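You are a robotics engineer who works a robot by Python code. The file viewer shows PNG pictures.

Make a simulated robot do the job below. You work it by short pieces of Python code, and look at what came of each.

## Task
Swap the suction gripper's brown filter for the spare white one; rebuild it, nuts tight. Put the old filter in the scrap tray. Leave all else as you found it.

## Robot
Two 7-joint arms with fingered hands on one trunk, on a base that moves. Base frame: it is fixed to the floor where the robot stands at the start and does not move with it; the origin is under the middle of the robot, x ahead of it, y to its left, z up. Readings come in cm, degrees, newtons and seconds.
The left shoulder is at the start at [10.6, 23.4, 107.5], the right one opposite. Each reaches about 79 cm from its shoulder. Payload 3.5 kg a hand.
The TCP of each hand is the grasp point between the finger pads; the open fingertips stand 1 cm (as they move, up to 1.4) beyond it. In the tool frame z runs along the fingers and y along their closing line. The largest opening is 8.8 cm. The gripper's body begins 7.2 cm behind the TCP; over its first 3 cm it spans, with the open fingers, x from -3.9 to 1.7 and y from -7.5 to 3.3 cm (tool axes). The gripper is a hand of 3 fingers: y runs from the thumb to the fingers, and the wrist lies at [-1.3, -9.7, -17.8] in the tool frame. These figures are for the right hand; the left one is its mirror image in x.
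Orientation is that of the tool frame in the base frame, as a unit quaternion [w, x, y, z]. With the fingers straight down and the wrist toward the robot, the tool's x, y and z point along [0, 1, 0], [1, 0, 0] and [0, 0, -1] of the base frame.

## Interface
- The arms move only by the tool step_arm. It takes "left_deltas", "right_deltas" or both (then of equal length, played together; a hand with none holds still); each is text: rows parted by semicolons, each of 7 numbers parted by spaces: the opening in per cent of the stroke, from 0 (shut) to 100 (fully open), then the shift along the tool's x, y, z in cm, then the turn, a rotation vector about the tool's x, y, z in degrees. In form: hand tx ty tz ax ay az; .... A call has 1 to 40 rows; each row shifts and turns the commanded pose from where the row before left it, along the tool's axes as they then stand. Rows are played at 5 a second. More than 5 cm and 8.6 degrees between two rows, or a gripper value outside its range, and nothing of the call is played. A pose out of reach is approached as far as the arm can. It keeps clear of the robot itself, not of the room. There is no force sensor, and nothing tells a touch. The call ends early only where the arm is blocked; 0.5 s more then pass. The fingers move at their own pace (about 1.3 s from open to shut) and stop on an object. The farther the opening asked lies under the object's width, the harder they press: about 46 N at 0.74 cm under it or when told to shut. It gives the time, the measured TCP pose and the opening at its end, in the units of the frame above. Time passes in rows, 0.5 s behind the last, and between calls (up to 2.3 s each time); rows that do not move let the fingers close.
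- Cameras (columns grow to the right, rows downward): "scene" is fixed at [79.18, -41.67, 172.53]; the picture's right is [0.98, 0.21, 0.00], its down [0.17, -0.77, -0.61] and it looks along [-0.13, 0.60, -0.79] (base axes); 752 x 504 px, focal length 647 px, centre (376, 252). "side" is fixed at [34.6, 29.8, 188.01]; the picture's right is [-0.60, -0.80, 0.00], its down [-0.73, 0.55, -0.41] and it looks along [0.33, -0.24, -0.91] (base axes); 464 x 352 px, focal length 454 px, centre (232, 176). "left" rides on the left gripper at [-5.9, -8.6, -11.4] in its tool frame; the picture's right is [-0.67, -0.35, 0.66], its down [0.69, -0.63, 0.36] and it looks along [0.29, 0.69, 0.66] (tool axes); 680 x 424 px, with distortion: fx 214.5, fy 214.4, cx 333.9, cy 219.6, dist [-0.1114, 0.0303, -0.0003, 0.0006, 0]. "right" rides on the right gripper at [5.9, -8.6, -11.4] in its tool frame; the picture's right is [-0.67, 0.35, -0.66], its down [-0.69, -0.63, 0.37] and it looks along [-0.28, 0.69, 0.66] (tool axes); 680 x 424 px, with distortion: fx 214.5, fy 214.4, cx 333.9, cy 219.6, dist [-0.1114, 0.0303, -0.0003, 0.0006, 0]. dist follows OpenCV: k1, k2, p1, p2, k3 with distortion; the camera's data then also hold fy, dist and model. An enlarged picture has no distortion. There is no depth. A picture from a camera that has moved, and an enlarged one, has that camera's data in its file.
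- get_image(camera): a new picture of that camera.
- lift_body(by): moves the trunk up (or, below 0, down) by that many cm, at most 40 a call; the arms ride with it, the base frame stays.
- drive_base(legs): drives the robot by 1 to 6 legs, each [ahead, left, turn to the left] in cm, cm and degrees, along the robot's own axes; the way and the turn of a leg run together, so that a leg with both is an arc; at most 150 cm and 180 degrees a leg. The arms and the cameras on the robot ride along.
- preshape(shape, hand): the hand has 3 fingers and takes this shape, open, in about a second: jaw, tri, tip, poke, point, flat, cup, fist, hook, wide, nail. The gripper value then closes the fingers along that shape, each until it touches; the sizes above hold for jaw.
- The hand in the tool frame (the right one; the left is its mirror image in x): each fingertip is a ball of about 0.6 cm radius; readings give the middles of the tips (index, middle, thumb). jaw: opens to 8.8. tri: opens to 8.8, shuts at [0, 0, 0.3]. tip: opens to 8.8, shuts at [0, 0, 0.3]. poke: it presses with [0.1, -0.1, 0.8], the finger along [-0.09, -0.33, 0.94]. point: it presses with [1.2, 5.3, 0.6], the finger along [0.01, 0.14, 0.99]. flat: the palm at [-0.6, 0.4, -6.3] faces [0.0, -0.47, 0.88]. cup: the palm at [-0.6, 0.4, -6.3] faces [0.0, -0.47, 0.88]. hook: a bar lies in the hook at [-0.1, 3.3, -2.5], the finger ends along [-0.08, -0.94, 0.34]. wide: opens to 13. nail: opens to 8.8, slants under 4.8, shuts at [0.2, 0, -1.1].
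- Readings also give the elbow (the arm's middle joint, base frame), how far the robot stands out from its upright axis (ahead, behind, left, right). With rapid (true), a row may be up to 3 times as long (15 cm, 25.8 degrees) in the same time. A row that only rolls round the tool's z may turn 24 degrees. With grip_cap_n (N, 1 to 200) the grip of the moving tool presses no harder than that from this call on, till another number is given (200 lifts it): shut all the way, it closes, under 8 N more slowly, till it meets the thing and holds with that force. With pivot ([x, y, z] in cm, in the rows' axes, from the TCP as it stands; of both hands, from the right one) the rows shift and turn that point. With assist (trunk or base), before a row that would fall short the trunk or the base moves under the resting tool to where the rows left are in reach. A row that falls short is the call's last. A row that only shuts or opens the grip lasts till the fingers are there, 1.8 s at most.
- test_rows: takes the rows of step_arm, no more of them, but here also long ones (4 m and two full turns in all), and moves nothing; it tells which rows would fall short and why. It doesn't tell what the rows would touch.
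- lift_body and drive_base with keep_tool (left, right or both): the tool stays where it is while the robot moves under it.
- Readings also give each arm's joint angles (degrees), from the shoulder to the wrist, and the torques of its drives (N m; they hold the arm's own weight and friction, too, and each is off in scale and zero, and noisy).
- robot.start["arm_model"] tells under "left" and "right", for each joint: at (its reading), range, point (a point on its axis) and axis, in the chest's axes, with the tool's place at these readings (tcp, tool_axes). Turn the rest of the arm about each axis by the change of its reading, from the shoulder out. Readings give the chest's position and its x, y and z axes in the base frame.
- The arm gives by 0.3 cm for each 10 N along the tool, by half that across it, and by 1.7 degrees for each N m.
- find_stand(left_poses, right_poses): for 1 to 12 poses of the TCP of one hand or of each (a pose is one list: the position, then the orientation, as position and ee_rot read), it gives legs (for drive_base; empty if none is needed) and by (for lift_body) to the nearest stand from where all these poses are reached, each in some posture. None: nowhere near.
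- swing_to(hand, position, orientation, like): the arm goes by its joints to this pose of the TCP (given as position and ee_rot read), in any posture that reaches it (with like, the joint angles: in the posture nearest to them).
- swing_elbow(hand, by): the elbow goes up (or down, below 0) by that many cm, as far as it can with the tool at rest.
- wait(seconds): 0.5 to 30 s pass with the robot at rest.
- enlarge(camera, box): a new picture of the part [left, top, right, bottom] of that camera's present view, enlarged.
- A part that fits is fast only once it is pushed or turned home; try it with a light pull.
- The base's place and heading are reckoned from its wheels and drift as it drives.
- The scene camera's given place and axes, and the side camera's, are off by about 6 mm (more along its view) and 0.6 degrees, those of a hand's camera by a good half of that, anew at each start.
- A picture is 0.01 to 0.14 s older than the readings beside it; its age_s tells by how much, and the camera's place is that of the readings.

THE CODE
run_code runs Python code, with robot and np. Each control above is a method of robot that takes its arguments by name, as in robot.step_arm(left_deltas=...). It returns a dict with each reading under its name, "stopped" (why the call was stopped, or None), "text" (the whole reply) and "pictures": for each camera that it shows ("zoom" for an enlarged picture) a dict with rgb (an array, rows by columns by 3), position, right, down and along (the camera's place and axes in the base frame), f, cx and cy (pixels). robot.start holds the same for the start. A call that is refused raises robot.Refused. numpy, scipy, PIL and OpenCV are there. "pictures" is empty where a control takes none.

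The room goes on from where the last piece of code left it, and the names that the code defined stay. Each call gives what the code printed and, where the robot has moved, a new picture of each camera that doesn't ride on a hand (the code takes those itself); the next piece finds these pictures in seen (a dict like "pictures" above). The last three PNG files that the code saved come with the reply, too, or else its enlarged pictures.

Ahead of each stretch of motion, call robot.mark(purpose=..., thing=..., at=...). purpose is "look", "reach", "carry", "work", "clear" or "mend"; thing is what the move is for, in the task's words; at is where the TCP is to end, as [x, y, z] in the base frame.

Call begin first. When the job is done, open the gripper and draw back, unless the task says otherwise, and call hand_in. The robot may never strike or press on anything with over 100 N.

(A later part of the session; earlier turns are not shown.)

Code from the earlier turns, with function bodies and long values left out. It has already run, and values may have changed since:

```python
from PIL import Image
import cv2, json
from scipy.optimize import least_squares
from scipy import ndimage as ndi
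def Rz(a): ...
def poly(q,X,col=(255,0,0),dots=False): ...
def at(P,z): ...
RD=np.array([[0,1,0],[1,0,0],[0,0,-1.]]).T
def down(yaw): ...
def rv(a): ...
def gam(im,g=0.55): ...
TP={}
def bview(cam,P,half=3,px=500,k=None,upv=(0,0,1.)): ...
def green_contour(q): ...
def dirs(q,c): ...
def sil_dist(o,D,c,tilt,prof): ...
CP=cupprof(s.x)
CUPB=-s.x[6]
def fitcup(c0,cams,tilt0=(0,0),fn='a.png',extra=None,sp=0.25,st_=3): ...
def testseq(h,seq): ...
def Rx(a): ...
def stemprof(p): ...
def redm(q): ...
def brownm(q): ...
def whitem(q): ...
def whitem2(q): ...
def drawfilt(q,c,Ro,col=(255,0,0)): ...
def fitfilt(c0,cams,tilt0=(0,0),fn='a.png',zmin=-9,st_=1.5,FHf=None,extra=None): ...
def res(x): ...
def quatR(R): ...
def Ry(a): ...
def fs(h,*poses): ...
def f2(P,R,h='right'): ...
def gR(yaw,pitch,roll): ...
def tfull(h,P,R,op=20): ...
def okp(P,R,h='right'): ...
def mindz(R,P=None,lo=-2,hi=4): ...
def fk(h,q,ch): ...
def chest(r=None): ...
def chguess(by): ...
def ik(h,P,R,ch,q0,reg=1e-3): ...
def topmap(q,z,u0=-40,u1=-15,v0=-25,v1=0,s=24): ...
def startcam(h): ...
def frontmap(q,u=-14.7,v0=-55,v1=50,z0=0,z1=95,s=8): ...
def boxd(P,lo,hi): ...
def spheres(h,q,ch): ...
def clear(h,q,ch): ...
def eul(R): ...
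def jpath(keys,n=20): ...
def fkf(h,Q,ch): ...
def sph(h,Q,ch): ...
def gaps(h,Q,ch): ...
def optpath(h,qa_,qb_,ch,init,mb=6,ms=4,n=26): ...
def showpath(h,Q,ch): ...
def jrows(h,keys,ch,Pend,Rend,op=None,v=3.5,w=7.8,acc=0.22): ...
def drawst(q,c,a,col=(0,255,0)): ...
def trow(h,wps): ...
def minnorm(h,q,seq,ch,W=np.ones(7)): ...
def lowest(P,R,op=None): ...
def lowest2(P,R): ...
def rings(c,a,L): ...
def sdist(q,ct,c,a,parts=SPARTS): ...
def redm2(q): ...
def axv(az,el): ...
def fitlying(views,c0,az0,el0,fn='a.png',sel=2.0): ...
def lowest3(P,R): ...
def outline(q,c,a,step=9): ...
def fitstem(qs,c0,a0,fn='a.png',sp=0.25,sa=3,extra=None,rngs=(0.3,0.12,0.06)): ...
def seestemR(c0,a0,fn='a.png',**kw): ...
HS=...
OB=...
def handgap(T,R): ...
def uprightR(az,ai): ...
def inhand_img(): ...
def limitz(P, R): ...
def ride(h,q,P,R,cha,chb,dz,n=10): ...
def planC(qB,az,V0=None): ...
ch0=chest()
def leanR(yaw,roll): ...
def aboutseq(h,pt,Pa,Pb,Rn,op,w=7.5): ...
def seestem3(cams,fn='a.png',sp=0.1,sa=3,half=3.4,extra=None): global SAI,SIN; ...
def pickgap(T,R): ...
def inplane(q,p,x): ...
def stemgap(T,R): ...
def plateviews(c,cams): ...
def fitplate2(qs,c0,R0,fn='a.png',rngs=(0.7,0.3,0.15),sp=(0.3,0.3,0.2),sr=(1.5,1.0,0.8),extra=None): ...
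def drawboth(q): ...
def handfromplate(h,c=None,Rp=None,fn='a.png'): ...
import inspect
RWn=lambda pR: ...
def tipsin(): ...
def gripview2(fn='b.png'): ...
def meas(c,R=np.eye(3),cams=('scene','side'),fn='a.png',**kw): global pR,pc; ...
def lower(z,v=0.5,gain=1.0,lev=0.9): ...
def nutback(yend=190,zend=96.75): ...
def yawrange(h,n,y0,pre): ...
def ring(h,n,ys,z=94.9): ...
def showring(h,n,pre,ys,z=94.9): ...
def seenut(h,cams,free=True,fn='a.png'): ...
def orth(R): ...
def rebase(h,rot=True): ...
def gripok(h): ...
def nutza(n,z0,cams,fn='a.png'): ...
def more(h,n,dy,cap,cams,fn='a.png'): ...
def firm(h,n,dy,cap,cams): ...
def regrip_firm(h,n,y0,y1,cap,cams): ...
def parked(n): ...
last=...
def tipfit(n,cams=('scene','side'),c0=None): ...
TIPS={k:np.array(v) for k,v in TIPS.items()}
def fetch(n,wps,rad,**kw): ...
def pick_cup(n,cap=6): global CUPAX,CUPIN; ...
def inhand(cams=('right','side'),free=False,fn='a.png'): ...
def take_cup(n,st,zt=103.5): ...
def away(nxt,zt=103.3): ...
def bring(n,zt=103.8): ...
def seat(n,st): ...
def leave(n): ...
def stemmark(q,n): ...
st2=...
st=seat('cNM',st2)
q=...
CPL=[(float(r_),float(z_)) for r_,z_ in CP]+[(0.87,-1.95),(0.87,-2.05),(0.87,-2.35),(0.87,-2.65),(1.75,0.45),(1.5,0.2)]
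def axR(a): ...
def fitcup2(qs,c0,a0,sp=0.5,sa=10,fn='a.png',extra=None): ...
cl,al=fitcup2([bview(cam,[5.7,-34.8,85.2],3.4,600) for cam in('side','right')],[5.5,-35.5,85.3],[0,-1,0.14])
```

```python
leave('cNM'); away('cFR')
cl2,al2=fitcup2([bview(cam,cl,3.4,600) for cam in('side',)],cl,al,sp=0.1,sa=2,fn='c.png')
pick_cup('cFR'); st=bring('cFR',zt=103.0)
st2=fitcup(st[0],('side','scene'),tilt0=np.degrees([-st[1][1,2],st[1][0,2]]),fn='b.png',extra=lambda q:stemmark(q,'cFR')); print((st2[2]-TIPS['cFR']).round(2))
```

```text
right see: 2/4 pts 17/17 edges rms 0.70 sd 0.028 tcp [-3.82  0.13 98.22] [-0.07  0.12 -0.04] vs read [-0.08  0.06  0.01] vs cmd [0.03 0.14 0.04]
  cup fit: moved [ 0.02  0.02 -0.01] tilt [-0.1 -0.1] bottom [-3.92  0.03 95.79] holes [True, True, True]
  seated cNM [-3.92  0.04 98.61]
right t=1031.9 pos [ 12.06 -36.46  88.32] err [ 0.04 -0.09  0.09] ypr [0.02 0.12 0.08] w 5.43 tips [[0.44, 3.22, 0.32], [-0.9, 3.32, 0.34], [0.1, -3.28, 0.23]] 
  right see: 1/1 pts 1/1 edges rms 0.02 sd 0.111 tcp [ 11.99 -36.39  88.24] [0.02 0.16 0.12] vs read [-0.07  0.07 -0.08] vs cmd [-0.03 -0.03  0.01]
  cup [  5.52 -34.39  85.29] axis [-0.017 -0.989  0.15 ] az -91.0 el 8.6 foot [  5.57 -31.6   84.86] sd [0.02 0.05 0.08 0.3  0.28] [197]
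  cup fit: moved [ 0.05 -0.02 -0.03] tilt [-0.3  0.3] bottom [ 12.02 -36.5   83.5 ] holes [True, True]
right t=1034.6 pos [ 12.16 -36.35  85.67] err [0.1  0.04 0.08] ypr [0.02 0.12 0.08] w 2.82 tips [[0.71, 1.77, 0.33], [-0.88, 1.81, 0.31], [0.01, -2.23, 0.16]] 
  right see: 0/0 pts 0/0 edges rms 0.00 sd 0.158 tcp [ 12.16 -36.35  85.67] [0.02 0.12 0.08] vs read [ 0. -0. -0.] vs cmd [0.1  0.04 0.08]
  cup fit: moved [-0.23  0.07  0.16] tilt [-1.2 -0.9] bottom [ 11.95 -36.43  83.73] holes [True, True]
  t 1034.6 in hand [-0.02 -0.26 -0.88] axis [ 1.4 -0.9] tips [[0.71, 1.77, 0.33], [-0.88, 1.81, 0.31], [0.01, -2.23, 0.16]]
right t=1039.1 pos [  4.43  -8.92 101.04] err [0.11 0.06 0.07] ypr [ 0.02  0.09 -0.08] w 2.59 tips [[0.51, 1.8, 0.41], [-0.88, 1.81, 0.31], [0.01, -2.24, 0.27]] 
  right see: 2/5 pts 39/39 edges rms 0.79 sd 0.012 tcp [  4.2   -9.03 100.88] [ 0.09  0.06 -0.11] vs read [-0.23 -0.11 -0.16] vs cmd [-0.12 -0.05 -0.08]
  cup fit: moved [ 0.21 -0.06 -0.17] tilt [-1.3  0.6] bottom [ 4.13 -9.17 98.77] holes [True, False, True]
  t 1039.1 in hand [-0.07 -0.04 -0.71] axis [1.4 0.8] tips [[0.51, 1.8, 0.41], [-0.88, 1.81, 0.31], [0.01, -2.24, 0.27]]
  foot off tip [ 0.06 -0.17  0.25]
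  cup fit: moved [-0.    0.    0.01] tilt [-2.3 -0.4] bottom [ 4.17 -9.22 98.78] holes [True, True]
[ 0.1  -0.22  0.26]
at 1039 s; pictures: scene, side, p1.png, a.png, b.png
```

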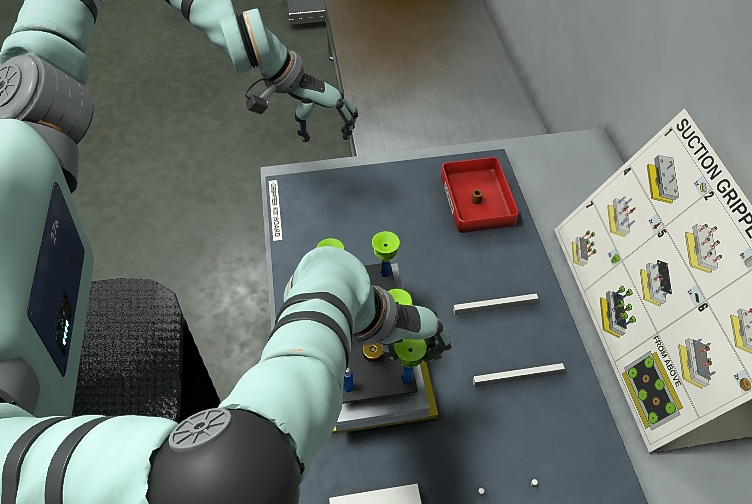

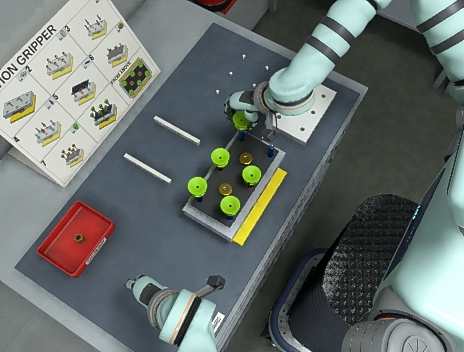

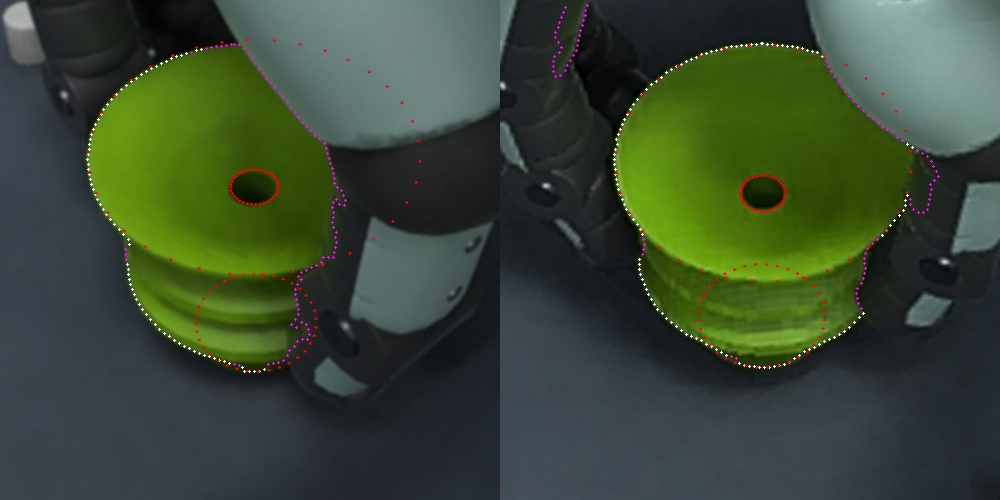

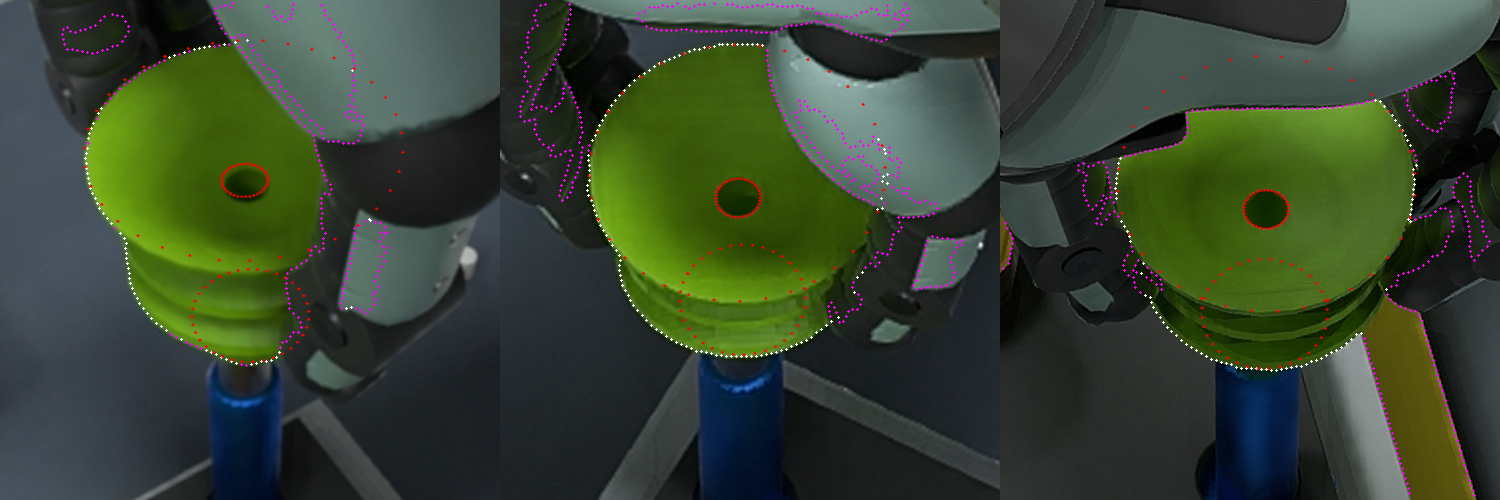

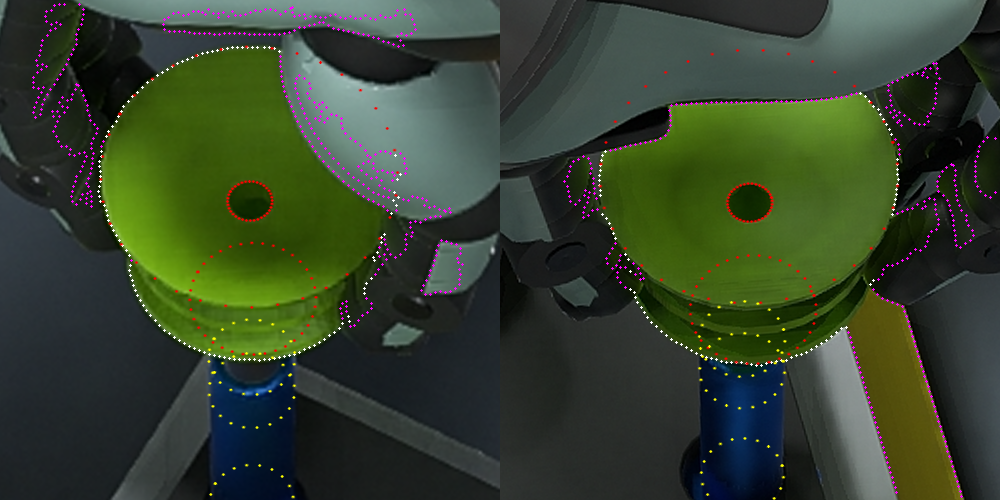

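```python
st=seat('cFR',st2)
print(HS, OB)
```

```text
right see: 0/4 pts 38/38 edges rms 0.68 sd 0.016 tcp [  4.22  -8.82 100.89] [ 0.06  0.05 -0.09] vs read [-0.06  0.06 -0.02] vs cmd [ 0.   -0.05 -0.11]
  cup fit: moved [-0.   -0.   -0.01] tilt [-1.5  0.1] bottom [ 4.17 -8.97 98.77] holes [True, True, True]
  t 1039.8 in hand [-0.07 -0.05 -0.7 ] axis [1.6 0.2] tips [[0.51, 1.8, 0.41], [-0.88, 1.81, 0.31], [0.01, -2.24, 0.27]]
  foot off tip [0.1  0.03 0.25]
right t=1040.8 pos [  4.15  -8.74 100.15] err [ 0.03  0.06 -0.05] ypr [0.02 0.12 0.08] w 2.59 tips [[0.51, 1.8, 0.41], [-0.88, 1.81, 0.31], [0.01, -2.24, 0.27]] 
  right see: 0/4 pts 37/37 edges rms 0.69 sd 0.016 tcp [  4.08  -8.8  100.11] [ 0.07  0.06 -0.1 ] vs read [-0.07 -0.06 -0.04] vs cmd [-0.04 -0.   -0.09]
  cup fit: moved [-0.    0.01 -0.01] tilt [-1.6  0.5] bottom [ 4.   -8.95 97.98] holes [True, False, True]
  t 1040.8 in hand [-0.07 -0.05 -0.69] axis [1.6 0.6] tips [[0.51, 1.8, 0.41], [-0.88, 1.81, 0.31], [0.01, -2.24, 0.27]]
  foot off tip [-0.07  0.05 -0.54]
right t=1043.0 pos [ 4.17 -8.88 99.78] err [ 0.05 -0.08 -0.3 ] ypr [0.02 0.12 0.08] w 2.23 tips [[0.51, 1.8, 0.41], [-0.91, 1.83, 0.42], [0.09, -2.14, 0.17]] 
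  right see: 5/5 pts 28/36 edges rms 0.80 sd 0.007 tcp [ 4.18 -8.85 99.75] [0.03 0.15 0.18] vs read [ 0.01  0.02 -0.03] vs cmd [ 0.06 -0.05 -0.33]
  cup fit: moved [ 0.29 -0.65  0.55] tilt [30.9 32.3] bottom [ 3.   -8.2  98.99] holes [False, False, True]
  t 1043.0 in hand [-0.72  0.25 -1.25] axis [-27.8  28.9] tips [[0.51, 1.8, 0.41], [-0.91, 1.83, 0.42], [0.09, -2.14, 0.17]]
  after press and pull: hole z 100.99 over seat 1.4 pull 0.33
[([0, 1, 0.3], 0.6), ([0, 2, -0.8], 0.68), ([0.1, 3.4, -3], 1.0), ([0.2, 3.4, -5], 1.1), ([0.3, 3.2, -6.8], 1.3), ([-0.8, -0.3, -4], 0.7), ([-0.95, 2.55, -2.15], 0.75), ([-1.4, 3, -5], 1.0), ([-1.5, 3, -6.8], 1.2), ([0, -1.1, 0.3], 0.6), ([0, -2, -0.8], 0.7), ([0, -3, -3.2], 1.1), ([0, -2.8, -6], 1.6), ([-0.4, 0, -8.5], 2.5), ([-0.6, -2.5, -10], 2.6), ([-1.2, -5.2, -12.1], 3.5), ([-1.3, -7.5, -15], 4), ([-1.3, -9.7, -17.8], 5), (array([  5.38 ,  -8.704, -10.993]), 2.2), ([-0.95, 0.25, -2.5], 0.68)] [((-4, -9), 98.65, 0.6), ((4, -9), 98.65, 0.6), ((-4, 9), 98.65, 0.6), ((4, 9), 98.65, 0.6), ((4, 0), 96.85, 0.6), ((0, -4.5), 94.9, 0.4), ((0, 4.5), 94.9, 0.4), ((-4, -9), 92.9, 1.2), ((4, -9), 92.9, 1.2), ((4, 0), 92.9, 1.2), ((-4, 9), 92.9, 1.2)]
at 1043 s; pictures: scene, side, p1.png, a.png
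```

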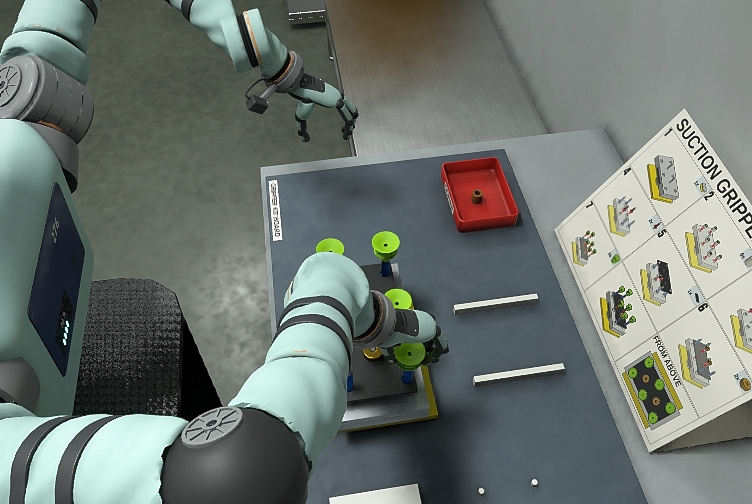

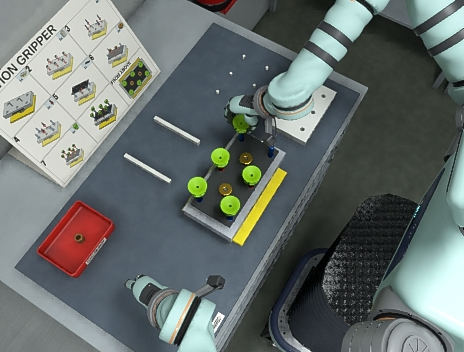

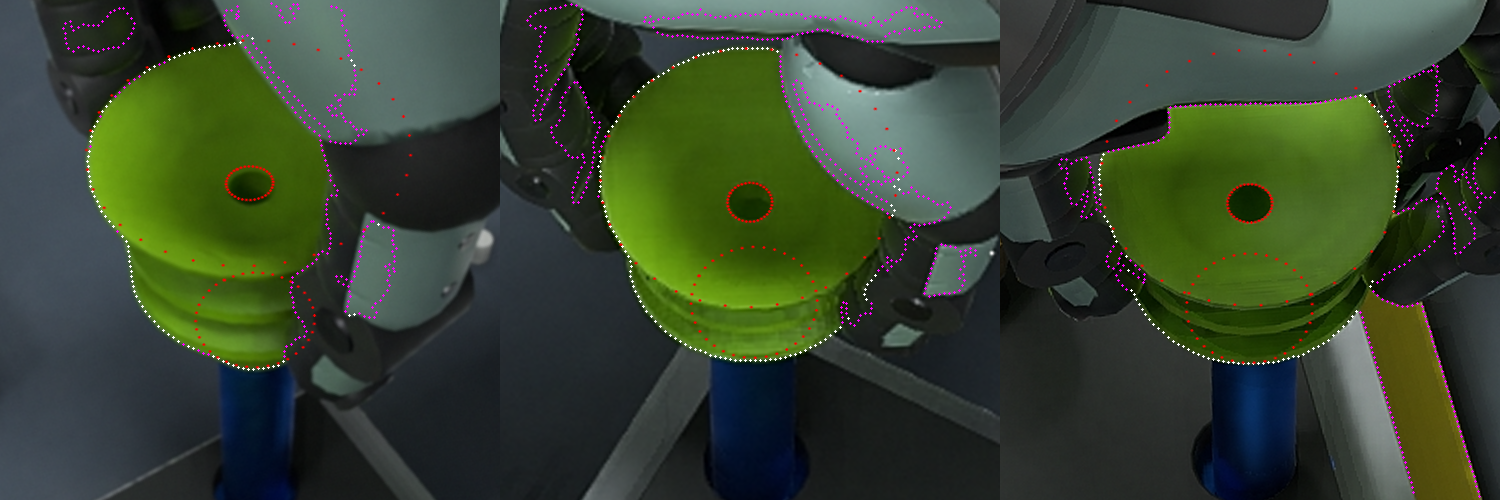

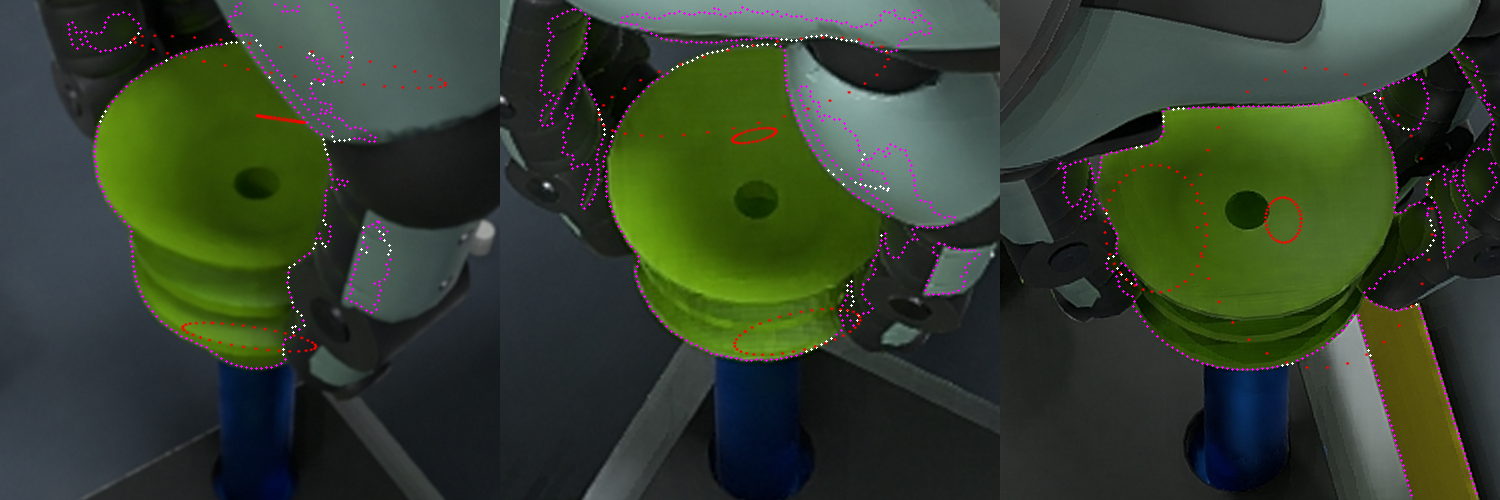

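```python
c,a=fitcup2([bview(cam,TIPS['cFR']+[0,0,0.7],3.2,600) for cam in('side','scene','right')],TIPS['cFR']+[0,0,1.89],[0,0,1.],sp=0.2,sa=3)
c,a=fitcup2([bview(cam,TIPS['cFR']+[0,0,0.7],3.2,600) for cam in('side','scene')],TIPS['cFR']+[0,0,1.89],[0,0,1.],sp=0.2,sa=3,fn='b.png')
print(last['right_joint angles'],ch0[0], last['chest'] if 'chest' in last else [k for k in last])
```

```text
cup [  4.41  -9.61 100.81] axis [ 0.463 -0.481  0.744] az -46.1 el 48.1 foot [ 3.1  -8.25 98.71] sd [0.01 0.01 0.01 0.19 0.2 ] [82, 44, 91]
  cup [  4.39  -9.89 101.02] axis [ 0.6   -0.611  0.516] az -45.5 el 31.1 foot [ 2.7  -8.16 99.56] sd [0.01 0.01 0.01 0.19 0.18] [113, 73]
[117.7, 49.8, -111.6, 116.8, -137.2, 67.9, -94.6] [-44.438  -0.364 117.601] ['stopped', 'text', 'time_s', 'left_position', 'left_ee_rot', 'left_width', 'left_shape', 'left_fingertips', 'left_joint angles', 'left_joint torques', 'left_elbow', 'right_position', 'right_ee_rot', 'right_width', 'right_shape', 'right_fingertips', 'right_joint angles', 'right_joint torques', 'right_elbow', "right joints allow a turn about the tool's z of", 'trunk travel left (down, up)', 'robot x, y, heading', 'stands out', 'chest position', 'chest axes', 'pictures']
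at 1043 s; pictures: a.png, b.png
```

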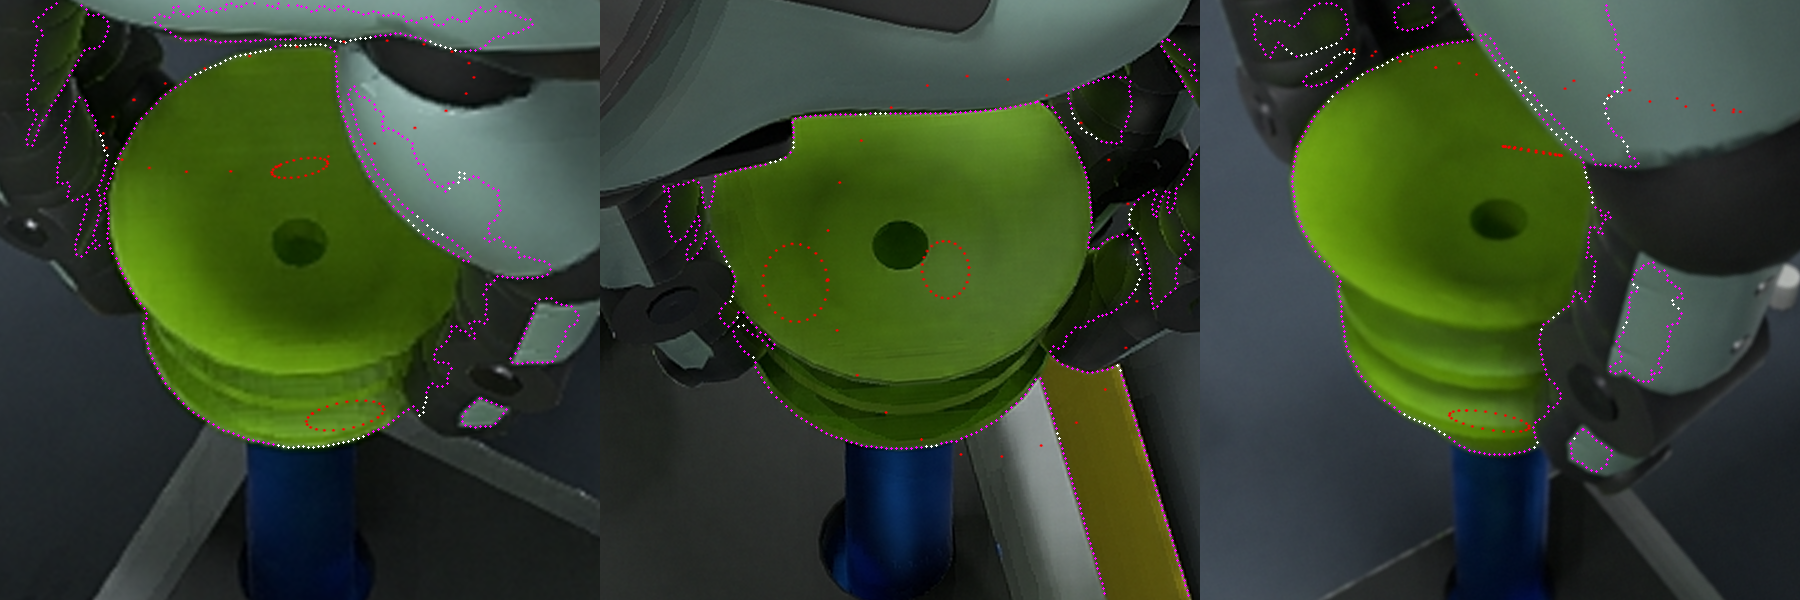

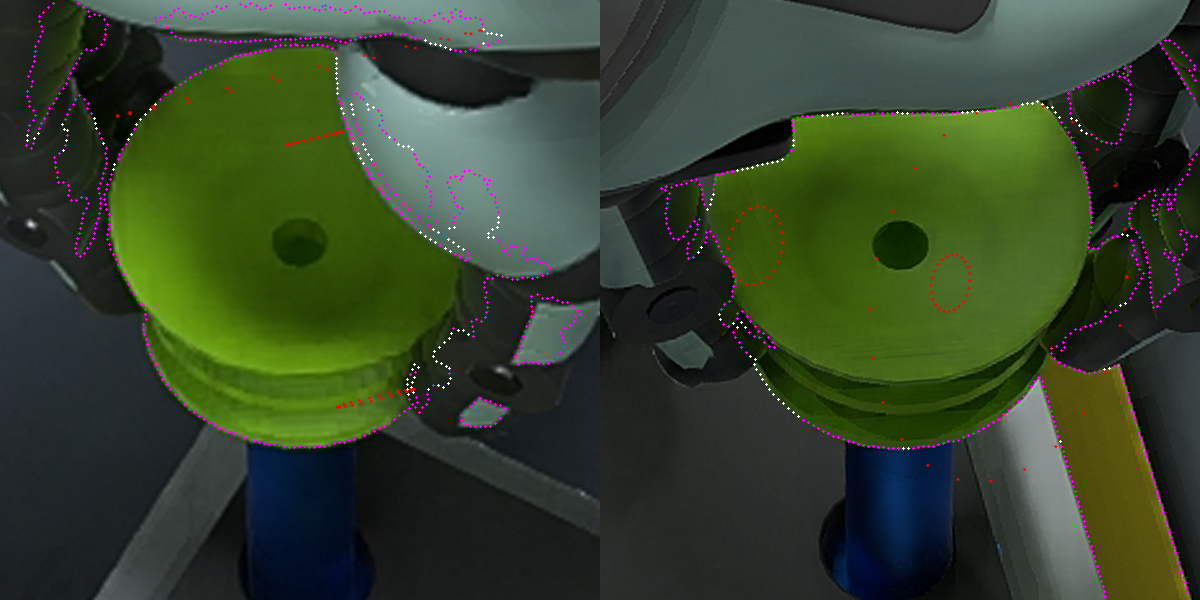

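```python
_gc=green_contour
def green_contour(q):
    ct=_gc(q)
    if not len(ct): return ct
    im=ndi.gaussian_filter(np.asarray(q['rgb']).astype(np.float32),(1.5,1.5,0)); G_=im[...,1]
    m=((G_-im[...,2])>0.62*G_)&(im[...,0]<0.9*G_)&(G_>14); m=ndi.binary_opening(m,iterations=7); lab,k=ndi.label(m)
    if k==0: return np.zeros((0,2))
    H,Wd=m.shape; sz=[((lab==i)[H//4:3*H//4,Wd//4:3*Wd//4]).sum() for i in range(1,k+1)]; m=ndi.binary_dilation(lab==1+int(np.argmax(sz)),iterations=8)
    return ct[m[ct[:,1].astype(int),ct[:,0].astype(int)]]
def fitcup2(qs,c0,a0,sp=0.5,sa=10,fn='a.png',extra=None):
    data=[]; t0=axR(a0)[:2]; c0=np.array(c0,float)
    for q in qs:
        ct=green_contour(q)
        if len(ct): ct=ct[np.abs(sil_dist(q['position'],dirs(q,ct),c0,t0,CPL))<0.15+2*sp]
        data.append((q,ct,dirs(q,ct) if len(ct) else np.zeros((0,3))))
    def res(x,fs):
        e=np.concatenate([sil_dist(q['position'],D,c0+x[:3],t0+x[3:],CPL)/0.02 for q,ct,D in data if len(ct)])
        return np.concatenate([0.5*np.sign(e)*fs*np.sqrt(np.log1p((e/fs)**2)),x[:3]/sp,x[3:]/sa])
    x=np.zeros(5)
    for fs in((10,) if sp>0.3 else ())+(4,2,1): s=least_squares(res,x,args=(fs,)); x=s.x
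    c=c0+x[:3]; Ro=rv(np.radians([*(t0+x[3:]),0])); ims=[]; cnt=[]; sd=np.sqrt(np.diag(np.linalg.inv(s.jac.T@s.jac)))
    for q,ct,D in data:
        q=dict(q); q['rgb']=gam(np.array(q['rgb']),.8); e=np.abs(sil_dist(q['position'],D,c,t0+x[3:],CPL)) if len(ct) else []; cnt.append(int((np.array(e)<0.04).sum()))
        for a,b in zip(ct,e): cv2.circle(q['rgb'],(int(a[0]),int(a[1])),1,(255,255,255) if b<0.04 else (255,0,255),-1)
        tt=np.linspace(0,2*np.pi,25)
        for r_,z_ in[CP[0],(0.3,0),(0.42,-CUPB)]: poly(q,c+np.stack([r_*np.cos(tt),r_*np.sin(tt),z_+0*tt],1)@Ro.T,dots=True)
        if extra: extra(q)
        ims.append(np.asarray(Image.fromarray(q['rgb']).resize((600,600))))
    Image.fromarray(np.hstack(ims)).save(fn); a=Ro[:,2]
    print('  cup',c.round(2),'axis',a.round(3),'az %.1f el %.1f'%(np.degrees(np.arctan2(a[1],a[0])),np.degrees(np.arcsin(a[2]))),'foot',(c-CUPB*a).round(2),'sd',sd.round(2),cnt); return c,a
c,a=fitcup2([bview(cam,TIPS['cFR']+[0,0,0.7],3.2,600) for cam in('side','scene','right')],TIPS['cFR']+[0,0,1.89],[0,0,1.],sp=0.15,sa=3)
# reach and clearance of leaning grips on the fallen cup
def Rlean(lam,pit,yaw=0): return Rz(yaw)@Ry(pit)@Rx(lam)@RD
for lam in(30,38,45):
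    R=Rlean(lam,12); print(lam,R.round(2).tolist())
    Gc=cl-0.95*al+[0,0,0.5]
    seq=[(56,TP['right'][0]+[0,0,4],down(0)),(56,np.array([6,-25,101.]),Rlean(lam/2,6)),(56,Gc-R[:,2]*7+[0,0,2],R),(56,Gc,R),(0,Gc+[3,0,1],R)]
    print('   pick',testseq('right',seq)[:160])
    l2=lam-81.3
    for pl,yw in(((16,-28),0),((16,-28),-30),((16,-28),30)):
        R2=Rlean(l2,0,yw); print('   place',pl,yw,testseq('right',seq+[(0,np.array([10,-31,91.]),Rlean((lam+l2)/2,6,yw/2)),(0,at(pl,87),R2),(0,at(pl,85.2),R2)])[:160])
```

```text
cup [  4.09  -9.   100.43] axis [0.011 0.002 1.   ] az 11.9 el 89.3 foot [ 4.06 -9.   97.61] sd [0.   0.   0.01 0.25 0.27] [140, 114, 118]
30 [[0.1, 0.98, -0.18], [0.87, 0.0, 0.5], [0.49, -0.21, -0.85]]
   pick right hand would fall short: row 3 (row 3: joint 7 at its end (1 is at the shoulder); short by 0.8 cm and 1.0 degrees; another posture of the arm reaches the la
   place (16, -28) 0 right hand would fall short: row 3 (row 3: joint 7 at its end (1 is at the shoulder); short by 0.8 cm and 1.0 degrees; another posture of the arm reaches the la
   place (16, -28) -30 right hand would fall short: row 3 (row 3: joint 7 at its end (1 is at the shoulder); short by 0.8 cm and 1.0 degrees; another posture of the arm reaches the la
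   place (16, -28) 30 right hand would fall short: row 3, 7, 8 (row 3: joint 7 at its end (1 is at the shoulder); short by 0.8 cm and 1.0 degrees; another posture of the arm reaches 
38 [[0.13, 0.98, -0.16], [0.79, 0.0, 0.62], [0.6, -0.21, -0.77]]
   pick right hand would fall short: row 3, 4, 5 (row 3: joint 7 at its end (1 is at the shoulder); short by 2.6 cm and 4.0 degrees; another posture of the arm reaches 
   place (16, -28) 0 right hand would fall short: row 3, 4, 5 (row 3: joint 7 at its end (1 is at the shoulder); short by 2.6 cm and 4.0 degrees; another posture of the arm reaches 
   place (16, -28) -30 right hand would fall short: row 3, 4, 5 (row 3: joint 7 at its end (1 is at the shoulder); short by 2.6 cm and 4.0 degrees; another posture of the arm reaches 
   place (16, -28) 30 right hand would fall short: row 3, 4, 5, 6, 7, 8 (row 3: joint 7 at its end (1 is at the shoulder); short by 2.6 cm and 4.0 degrees; another posture of the arm
45 [[0.15, 0.98, -0.15], [0.71, 0.0, 0.71], [0.69, -0.21, -0.69]]
   pick right hand would fall short: row 3, 4, 5 (row 3: joint 7 at its end (1 is at the shoulder); short by 4.6 cm and 7.0 degrees; another posture of the arm reaches 
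   place (16, -28) 0 right hand would fall short: row 3, 4, 5, 6 (row 3: joint 7 at its end (1 is at the shoulder); short by 4.6 cm and 7.0 degrees; another posture of the arm reach
   place (16, -28) -30 right hand would fall short: row 3, 4, 5 (row 3: joint 7 at its end (1 is at the shoulder); short by 4.6 cm and 7.0 degrees; another posture of the arm reaches 
   place (16, -28) 30 right hand would fall short: row 3, 4, 5, 6, 7, 8 (row 3: joint 7 at its end (1 is at the shoulder); short by 4.6 cm and 7.0 degrees; another posture of the arm
at 1043 s; pictures: scene, side, a.png
```

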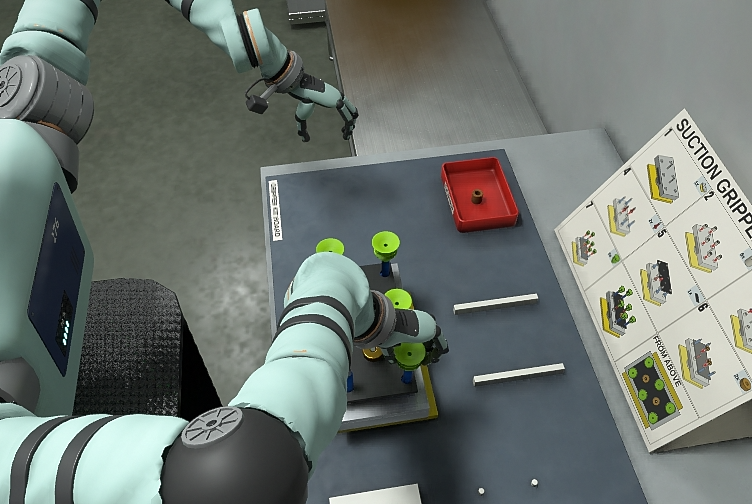

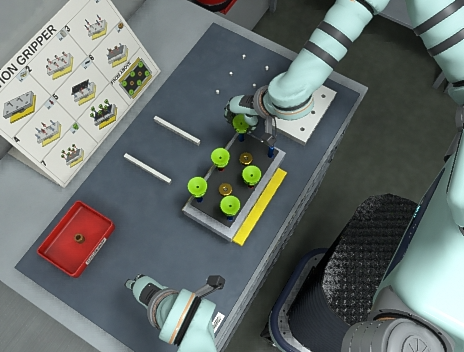

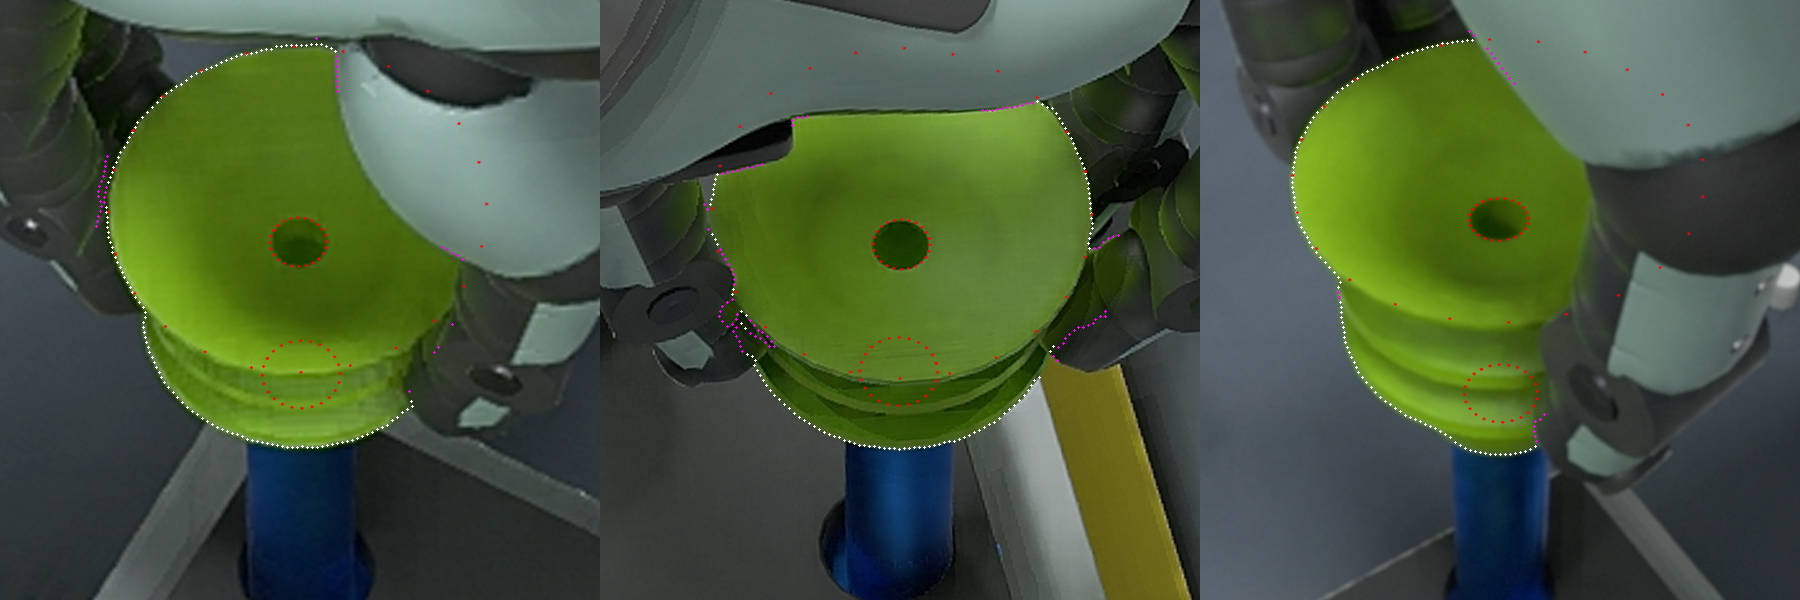

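```python
TI=np.array([[0.52,2.2,0.35],[-0.95,2.15,0.33],[0,-2.22,0.3]]); TO=np.array([[0.52,2.7,0.33],[-0.95,2.7,0.3],[0,-2.75,0.28]])
def lying_grip(lam,pit,up_):
    R=Rz(-0.9)@Rlean(lam,pit); w=np.cross(R[:,1],al); w*=np.sign(w[2]); mid=R@(0.5*TI[2]+0.25*TI[0]+0.25*TI[1])
    T=cl-0.85*al+up_*w-mid; return T,R
def cs(P):
    d=P-cl; s=d@al; r_=d-s*al; e1=np.cross(al,[0,0,1.]); e1*=np.sign(e1[0])/np.linalg.norm(e1); e2=np.cross(e1,al); e2*=np.sign(e2[2]); return '(ax %.2f r %.2f ang %.0f z %.2f u %.2f)'%(s,np.linalg.norm(r_),np.degrees(np.arctan2(r_@e2,r_@e1)),P[2],P[0])
for lam,pit,up_ in((28,18,0.3),(28,20,0.25),(28,22,0.25),(33,20,0.3)):
    T,R=lying_grip(lam,pit,up_); print(lam,pit,up_,T.round(2),[cs(T+R@x) for x in TI],'open z',[(T+R@x)[2].round(2) for x in TO])
    for wp in([6,-27,99.],[8,-28,96.]):
        seq=[(56,TP['right'][0]+[0,0,4],down(0)),(56,np.array(wp),Rlean(lam/3,pit/3)),(56,T+[0,0,5],Rlean(lam*.8,pit*.9)),(56,T+[0,0,2.5],R),(56,T,R),(0,T+[3,0,1],R),(0,T+[6,2,3],Rlean(lam/2,pit/2)),(0,np.array([15,-32,88.]),Rlean(-20,0)),(0,np.array([16,-33,85.3]),Rlean(lam-81,0))]
        print('    ',testseq('right',seq)[:170])
print(last["right joints allow a turn about the tool's z of"])
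```

```text
28 18 0.3 [  5.74 -33.57  85.75] ['(ax -1.48 r 2.29 ang -1 z 85.01 u 7.83)', '(ax -0.28 r 2.21 ang -23 z 84.38 u 7.55)', '(ax -0.82 r 2.23 ang 152 z 86.18 u 3.55)'] open z [np.float64(84.87), np.float64(84.24), np.float64(86.36)]
     every row is in reach
     every row is in reach
28 20 0.25 [  5.75 -33.58  85.69] ['(ax -1.49 r 2.27 ang -5 z 84.88 u 7.80)', '(ax -0.29 r 2.22 ang -26 z 84.27 u 7.51)', '(ax -0.81 r 2.22 ang 152 z 86.20 u 3.57)'] open z [np.float64(84.73), np.float64(84.1), np.float64(86.4)]
     every row is in reach
     every row is in reach
28 22 0.25 [  5.77 -33.58  85.69] ['(ax -1.50 r 2.27 ang -7 z 84.80 u 7.79)', '(ax -0.30 r 2.22 ang -28 z 84.20 u 7.47)', '(ax -0.80 r 2.22 ang 150 z 86.27 u 3.61)'] open z [np.float64(84.63), np.float64(84.02), np.float64(86.49)]
     right hand would fall short: row 6 (row 6: joint 7 at its end (1 is at the shoulder); short by 0.6 cm and 0.0 degrees; another posture of the arm reaches the last pose; w
     right hand would fall short: row 6 (row 6: joint 7 at its end (1 is at the shoulder); short by 0.6 cm and 0.0 degrees; another posture of the arm reaches the last pose; w
33 20 0.3 [  5.76 -33.6   85.73] ['(ax -1.46 r 2.30 ang -2 z 84.97 u 7.84)', '(ax -0.34 r 2.22 ang -27 z 84.25 u 7.50)', '(ax -0.80 r 2.23 ang 150 z 86.26 u 3.59)'] open z [np.float64(84.82), np.float64(84.09), np.float64(86.45)]
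     right hand would fall short: row 6 (row 6: joint 7 at its end (1 is at the shoulder); short by 2.0 cm and 0.0 degrees; another posture of the arm reaches the last pose; w
     right hand would fall short: row 6 (row 6: joint 7 at its end (1 is at the shoulder); short by 2.2 cm and 0.0 degrees; another posture of the arm reaches the last pose; w
[300.0, -50.0]
at 1043 s; pictures: scene, side
```

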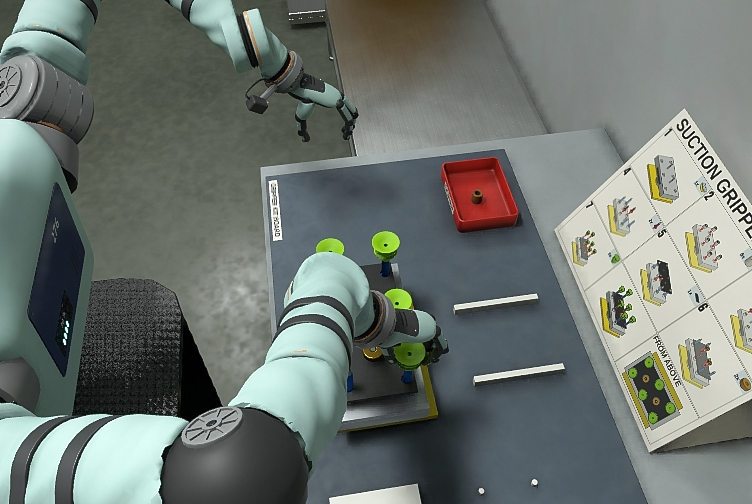

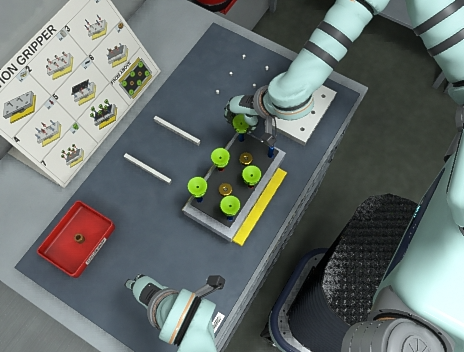

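```python
import inspect
leave('cFR')
cl2,al2=fitcup2([bview(cam,cl+[0,1,0],3.4,600) for cam in('side','scene','right')],cl,al,0.2,5,fn='a.png')
print(cl,al)
q=bview('side',(8,-31,85),14,900); Image.fromarray(q['rgb']).save('b.png')
```

```text
right see: 2/5 pts 36/36 edges rms 0.80 sd 0.013 tcp [ 4.1  -8.77 99.97] [ 0.1   0.06 -0.12] vs read [-0.09 -0.04 -0.12] vs cmd [-0.02  0.03 -0.11]
  cup fit: moved [ 0. -0. -0.] tilt [0.5 0.5] bottom [ 4.05 -8.98 97.59] holes [True, False, True]
  seated cFR [  4.07  -9.   100.41]
  cup [  5.51 -34.39  85.3 ] axis [-0.017 -0.988  0.156] az -91.0 el 9.0 foot [  5.56 -31.61  84.86] sd [0.02 0.05 0.04 0.54 0.42] [0, 0, 193]
[  5.515 -34.397  85.284] [-0.016 -0.988  0.151]
at 1044 s; pictures: scene, side, p2.png, a.png, b.png
```

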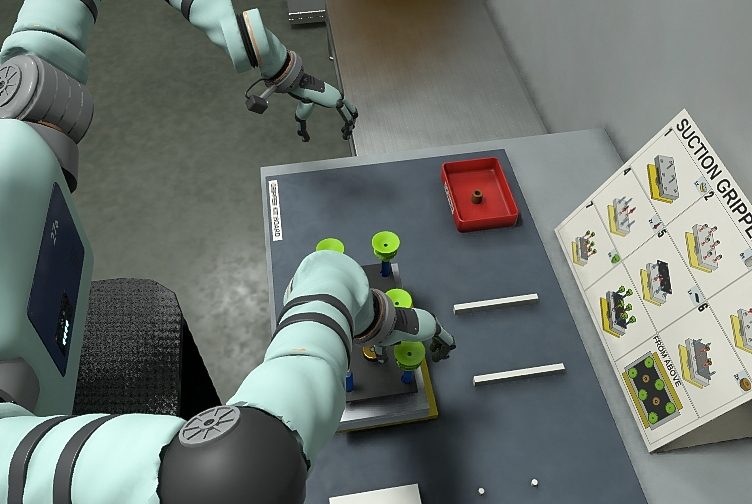

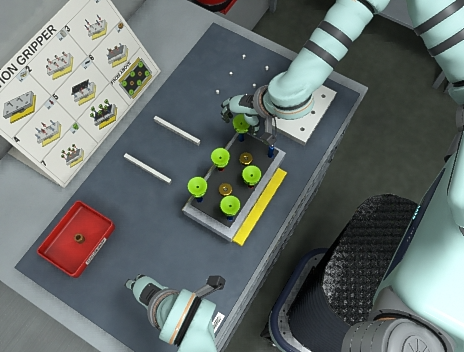

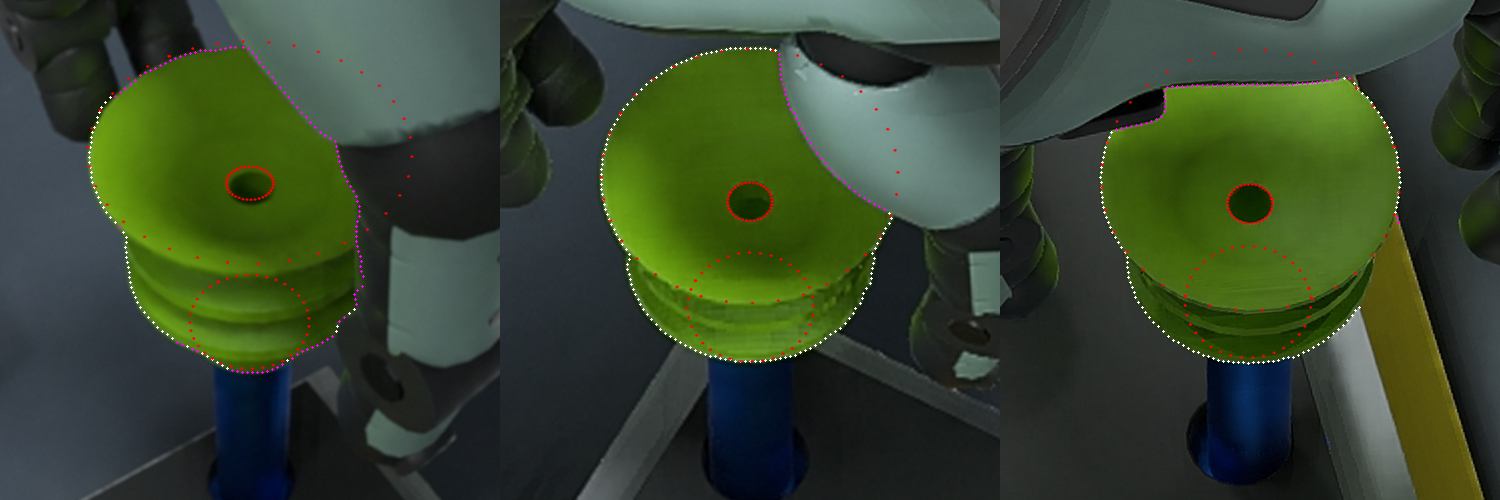

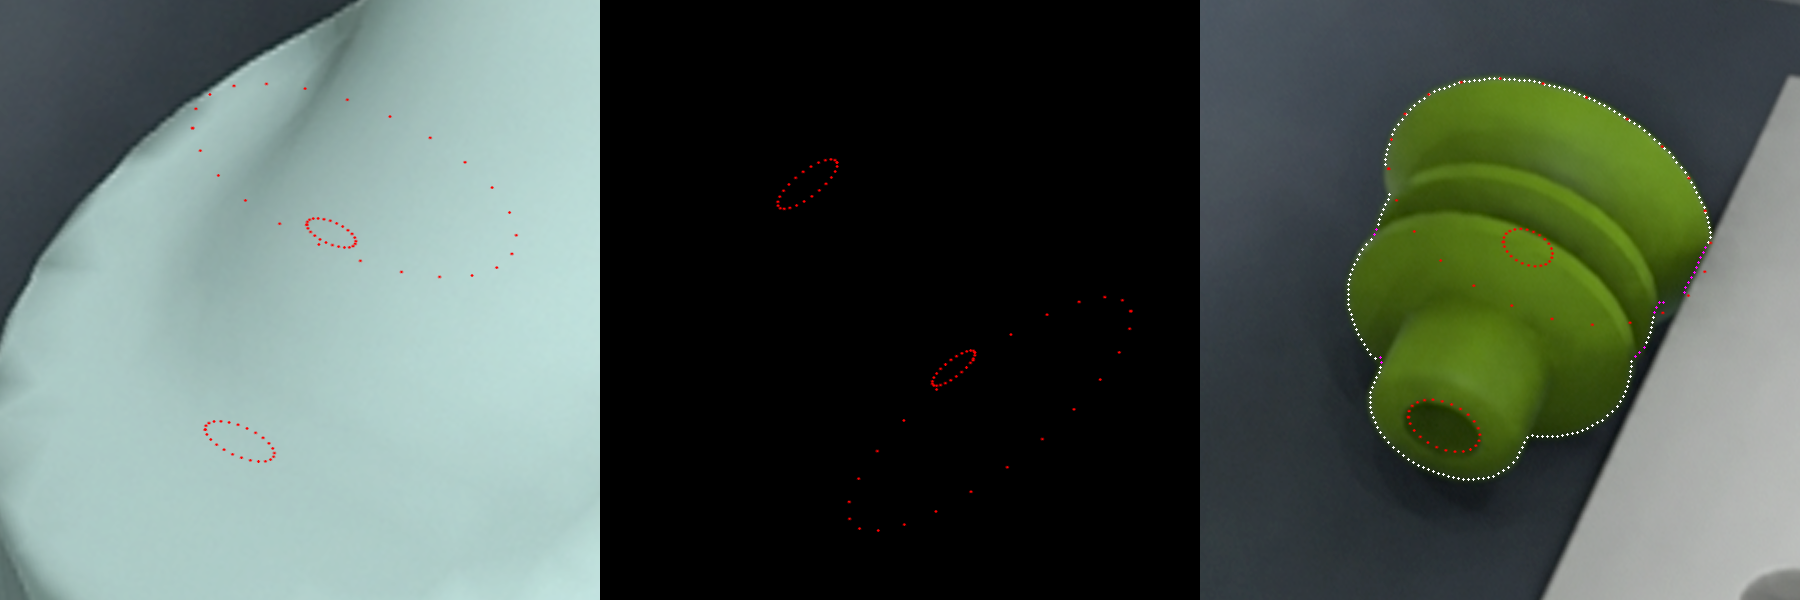

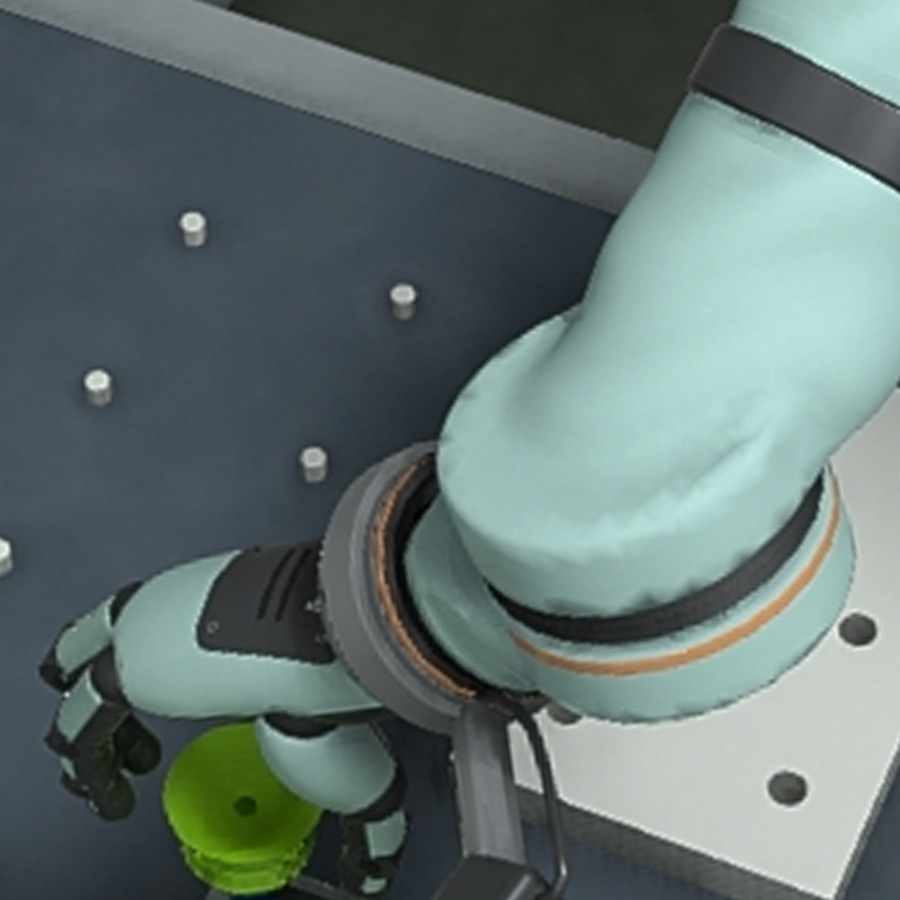

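```python
print(type(HS), np.array(HS).shape if not isinstance(HS,dict) else HS.keys()); print(HS)
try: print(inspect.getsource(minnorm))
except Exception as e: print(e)
print(last['text'])
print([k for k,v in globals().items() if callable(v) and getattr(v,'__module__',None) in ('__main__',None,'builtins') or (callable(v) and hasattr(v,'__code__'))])
```

```text
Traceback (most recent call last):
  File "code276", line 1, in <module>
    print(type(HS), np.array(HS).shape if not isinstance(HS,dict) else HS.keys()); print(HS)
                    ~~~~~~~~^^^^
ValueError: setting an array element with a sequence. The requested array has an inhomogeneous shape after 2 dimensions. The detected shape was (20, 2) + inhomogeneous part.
at 1044 s; pictures: none, as the robot has not moved
```

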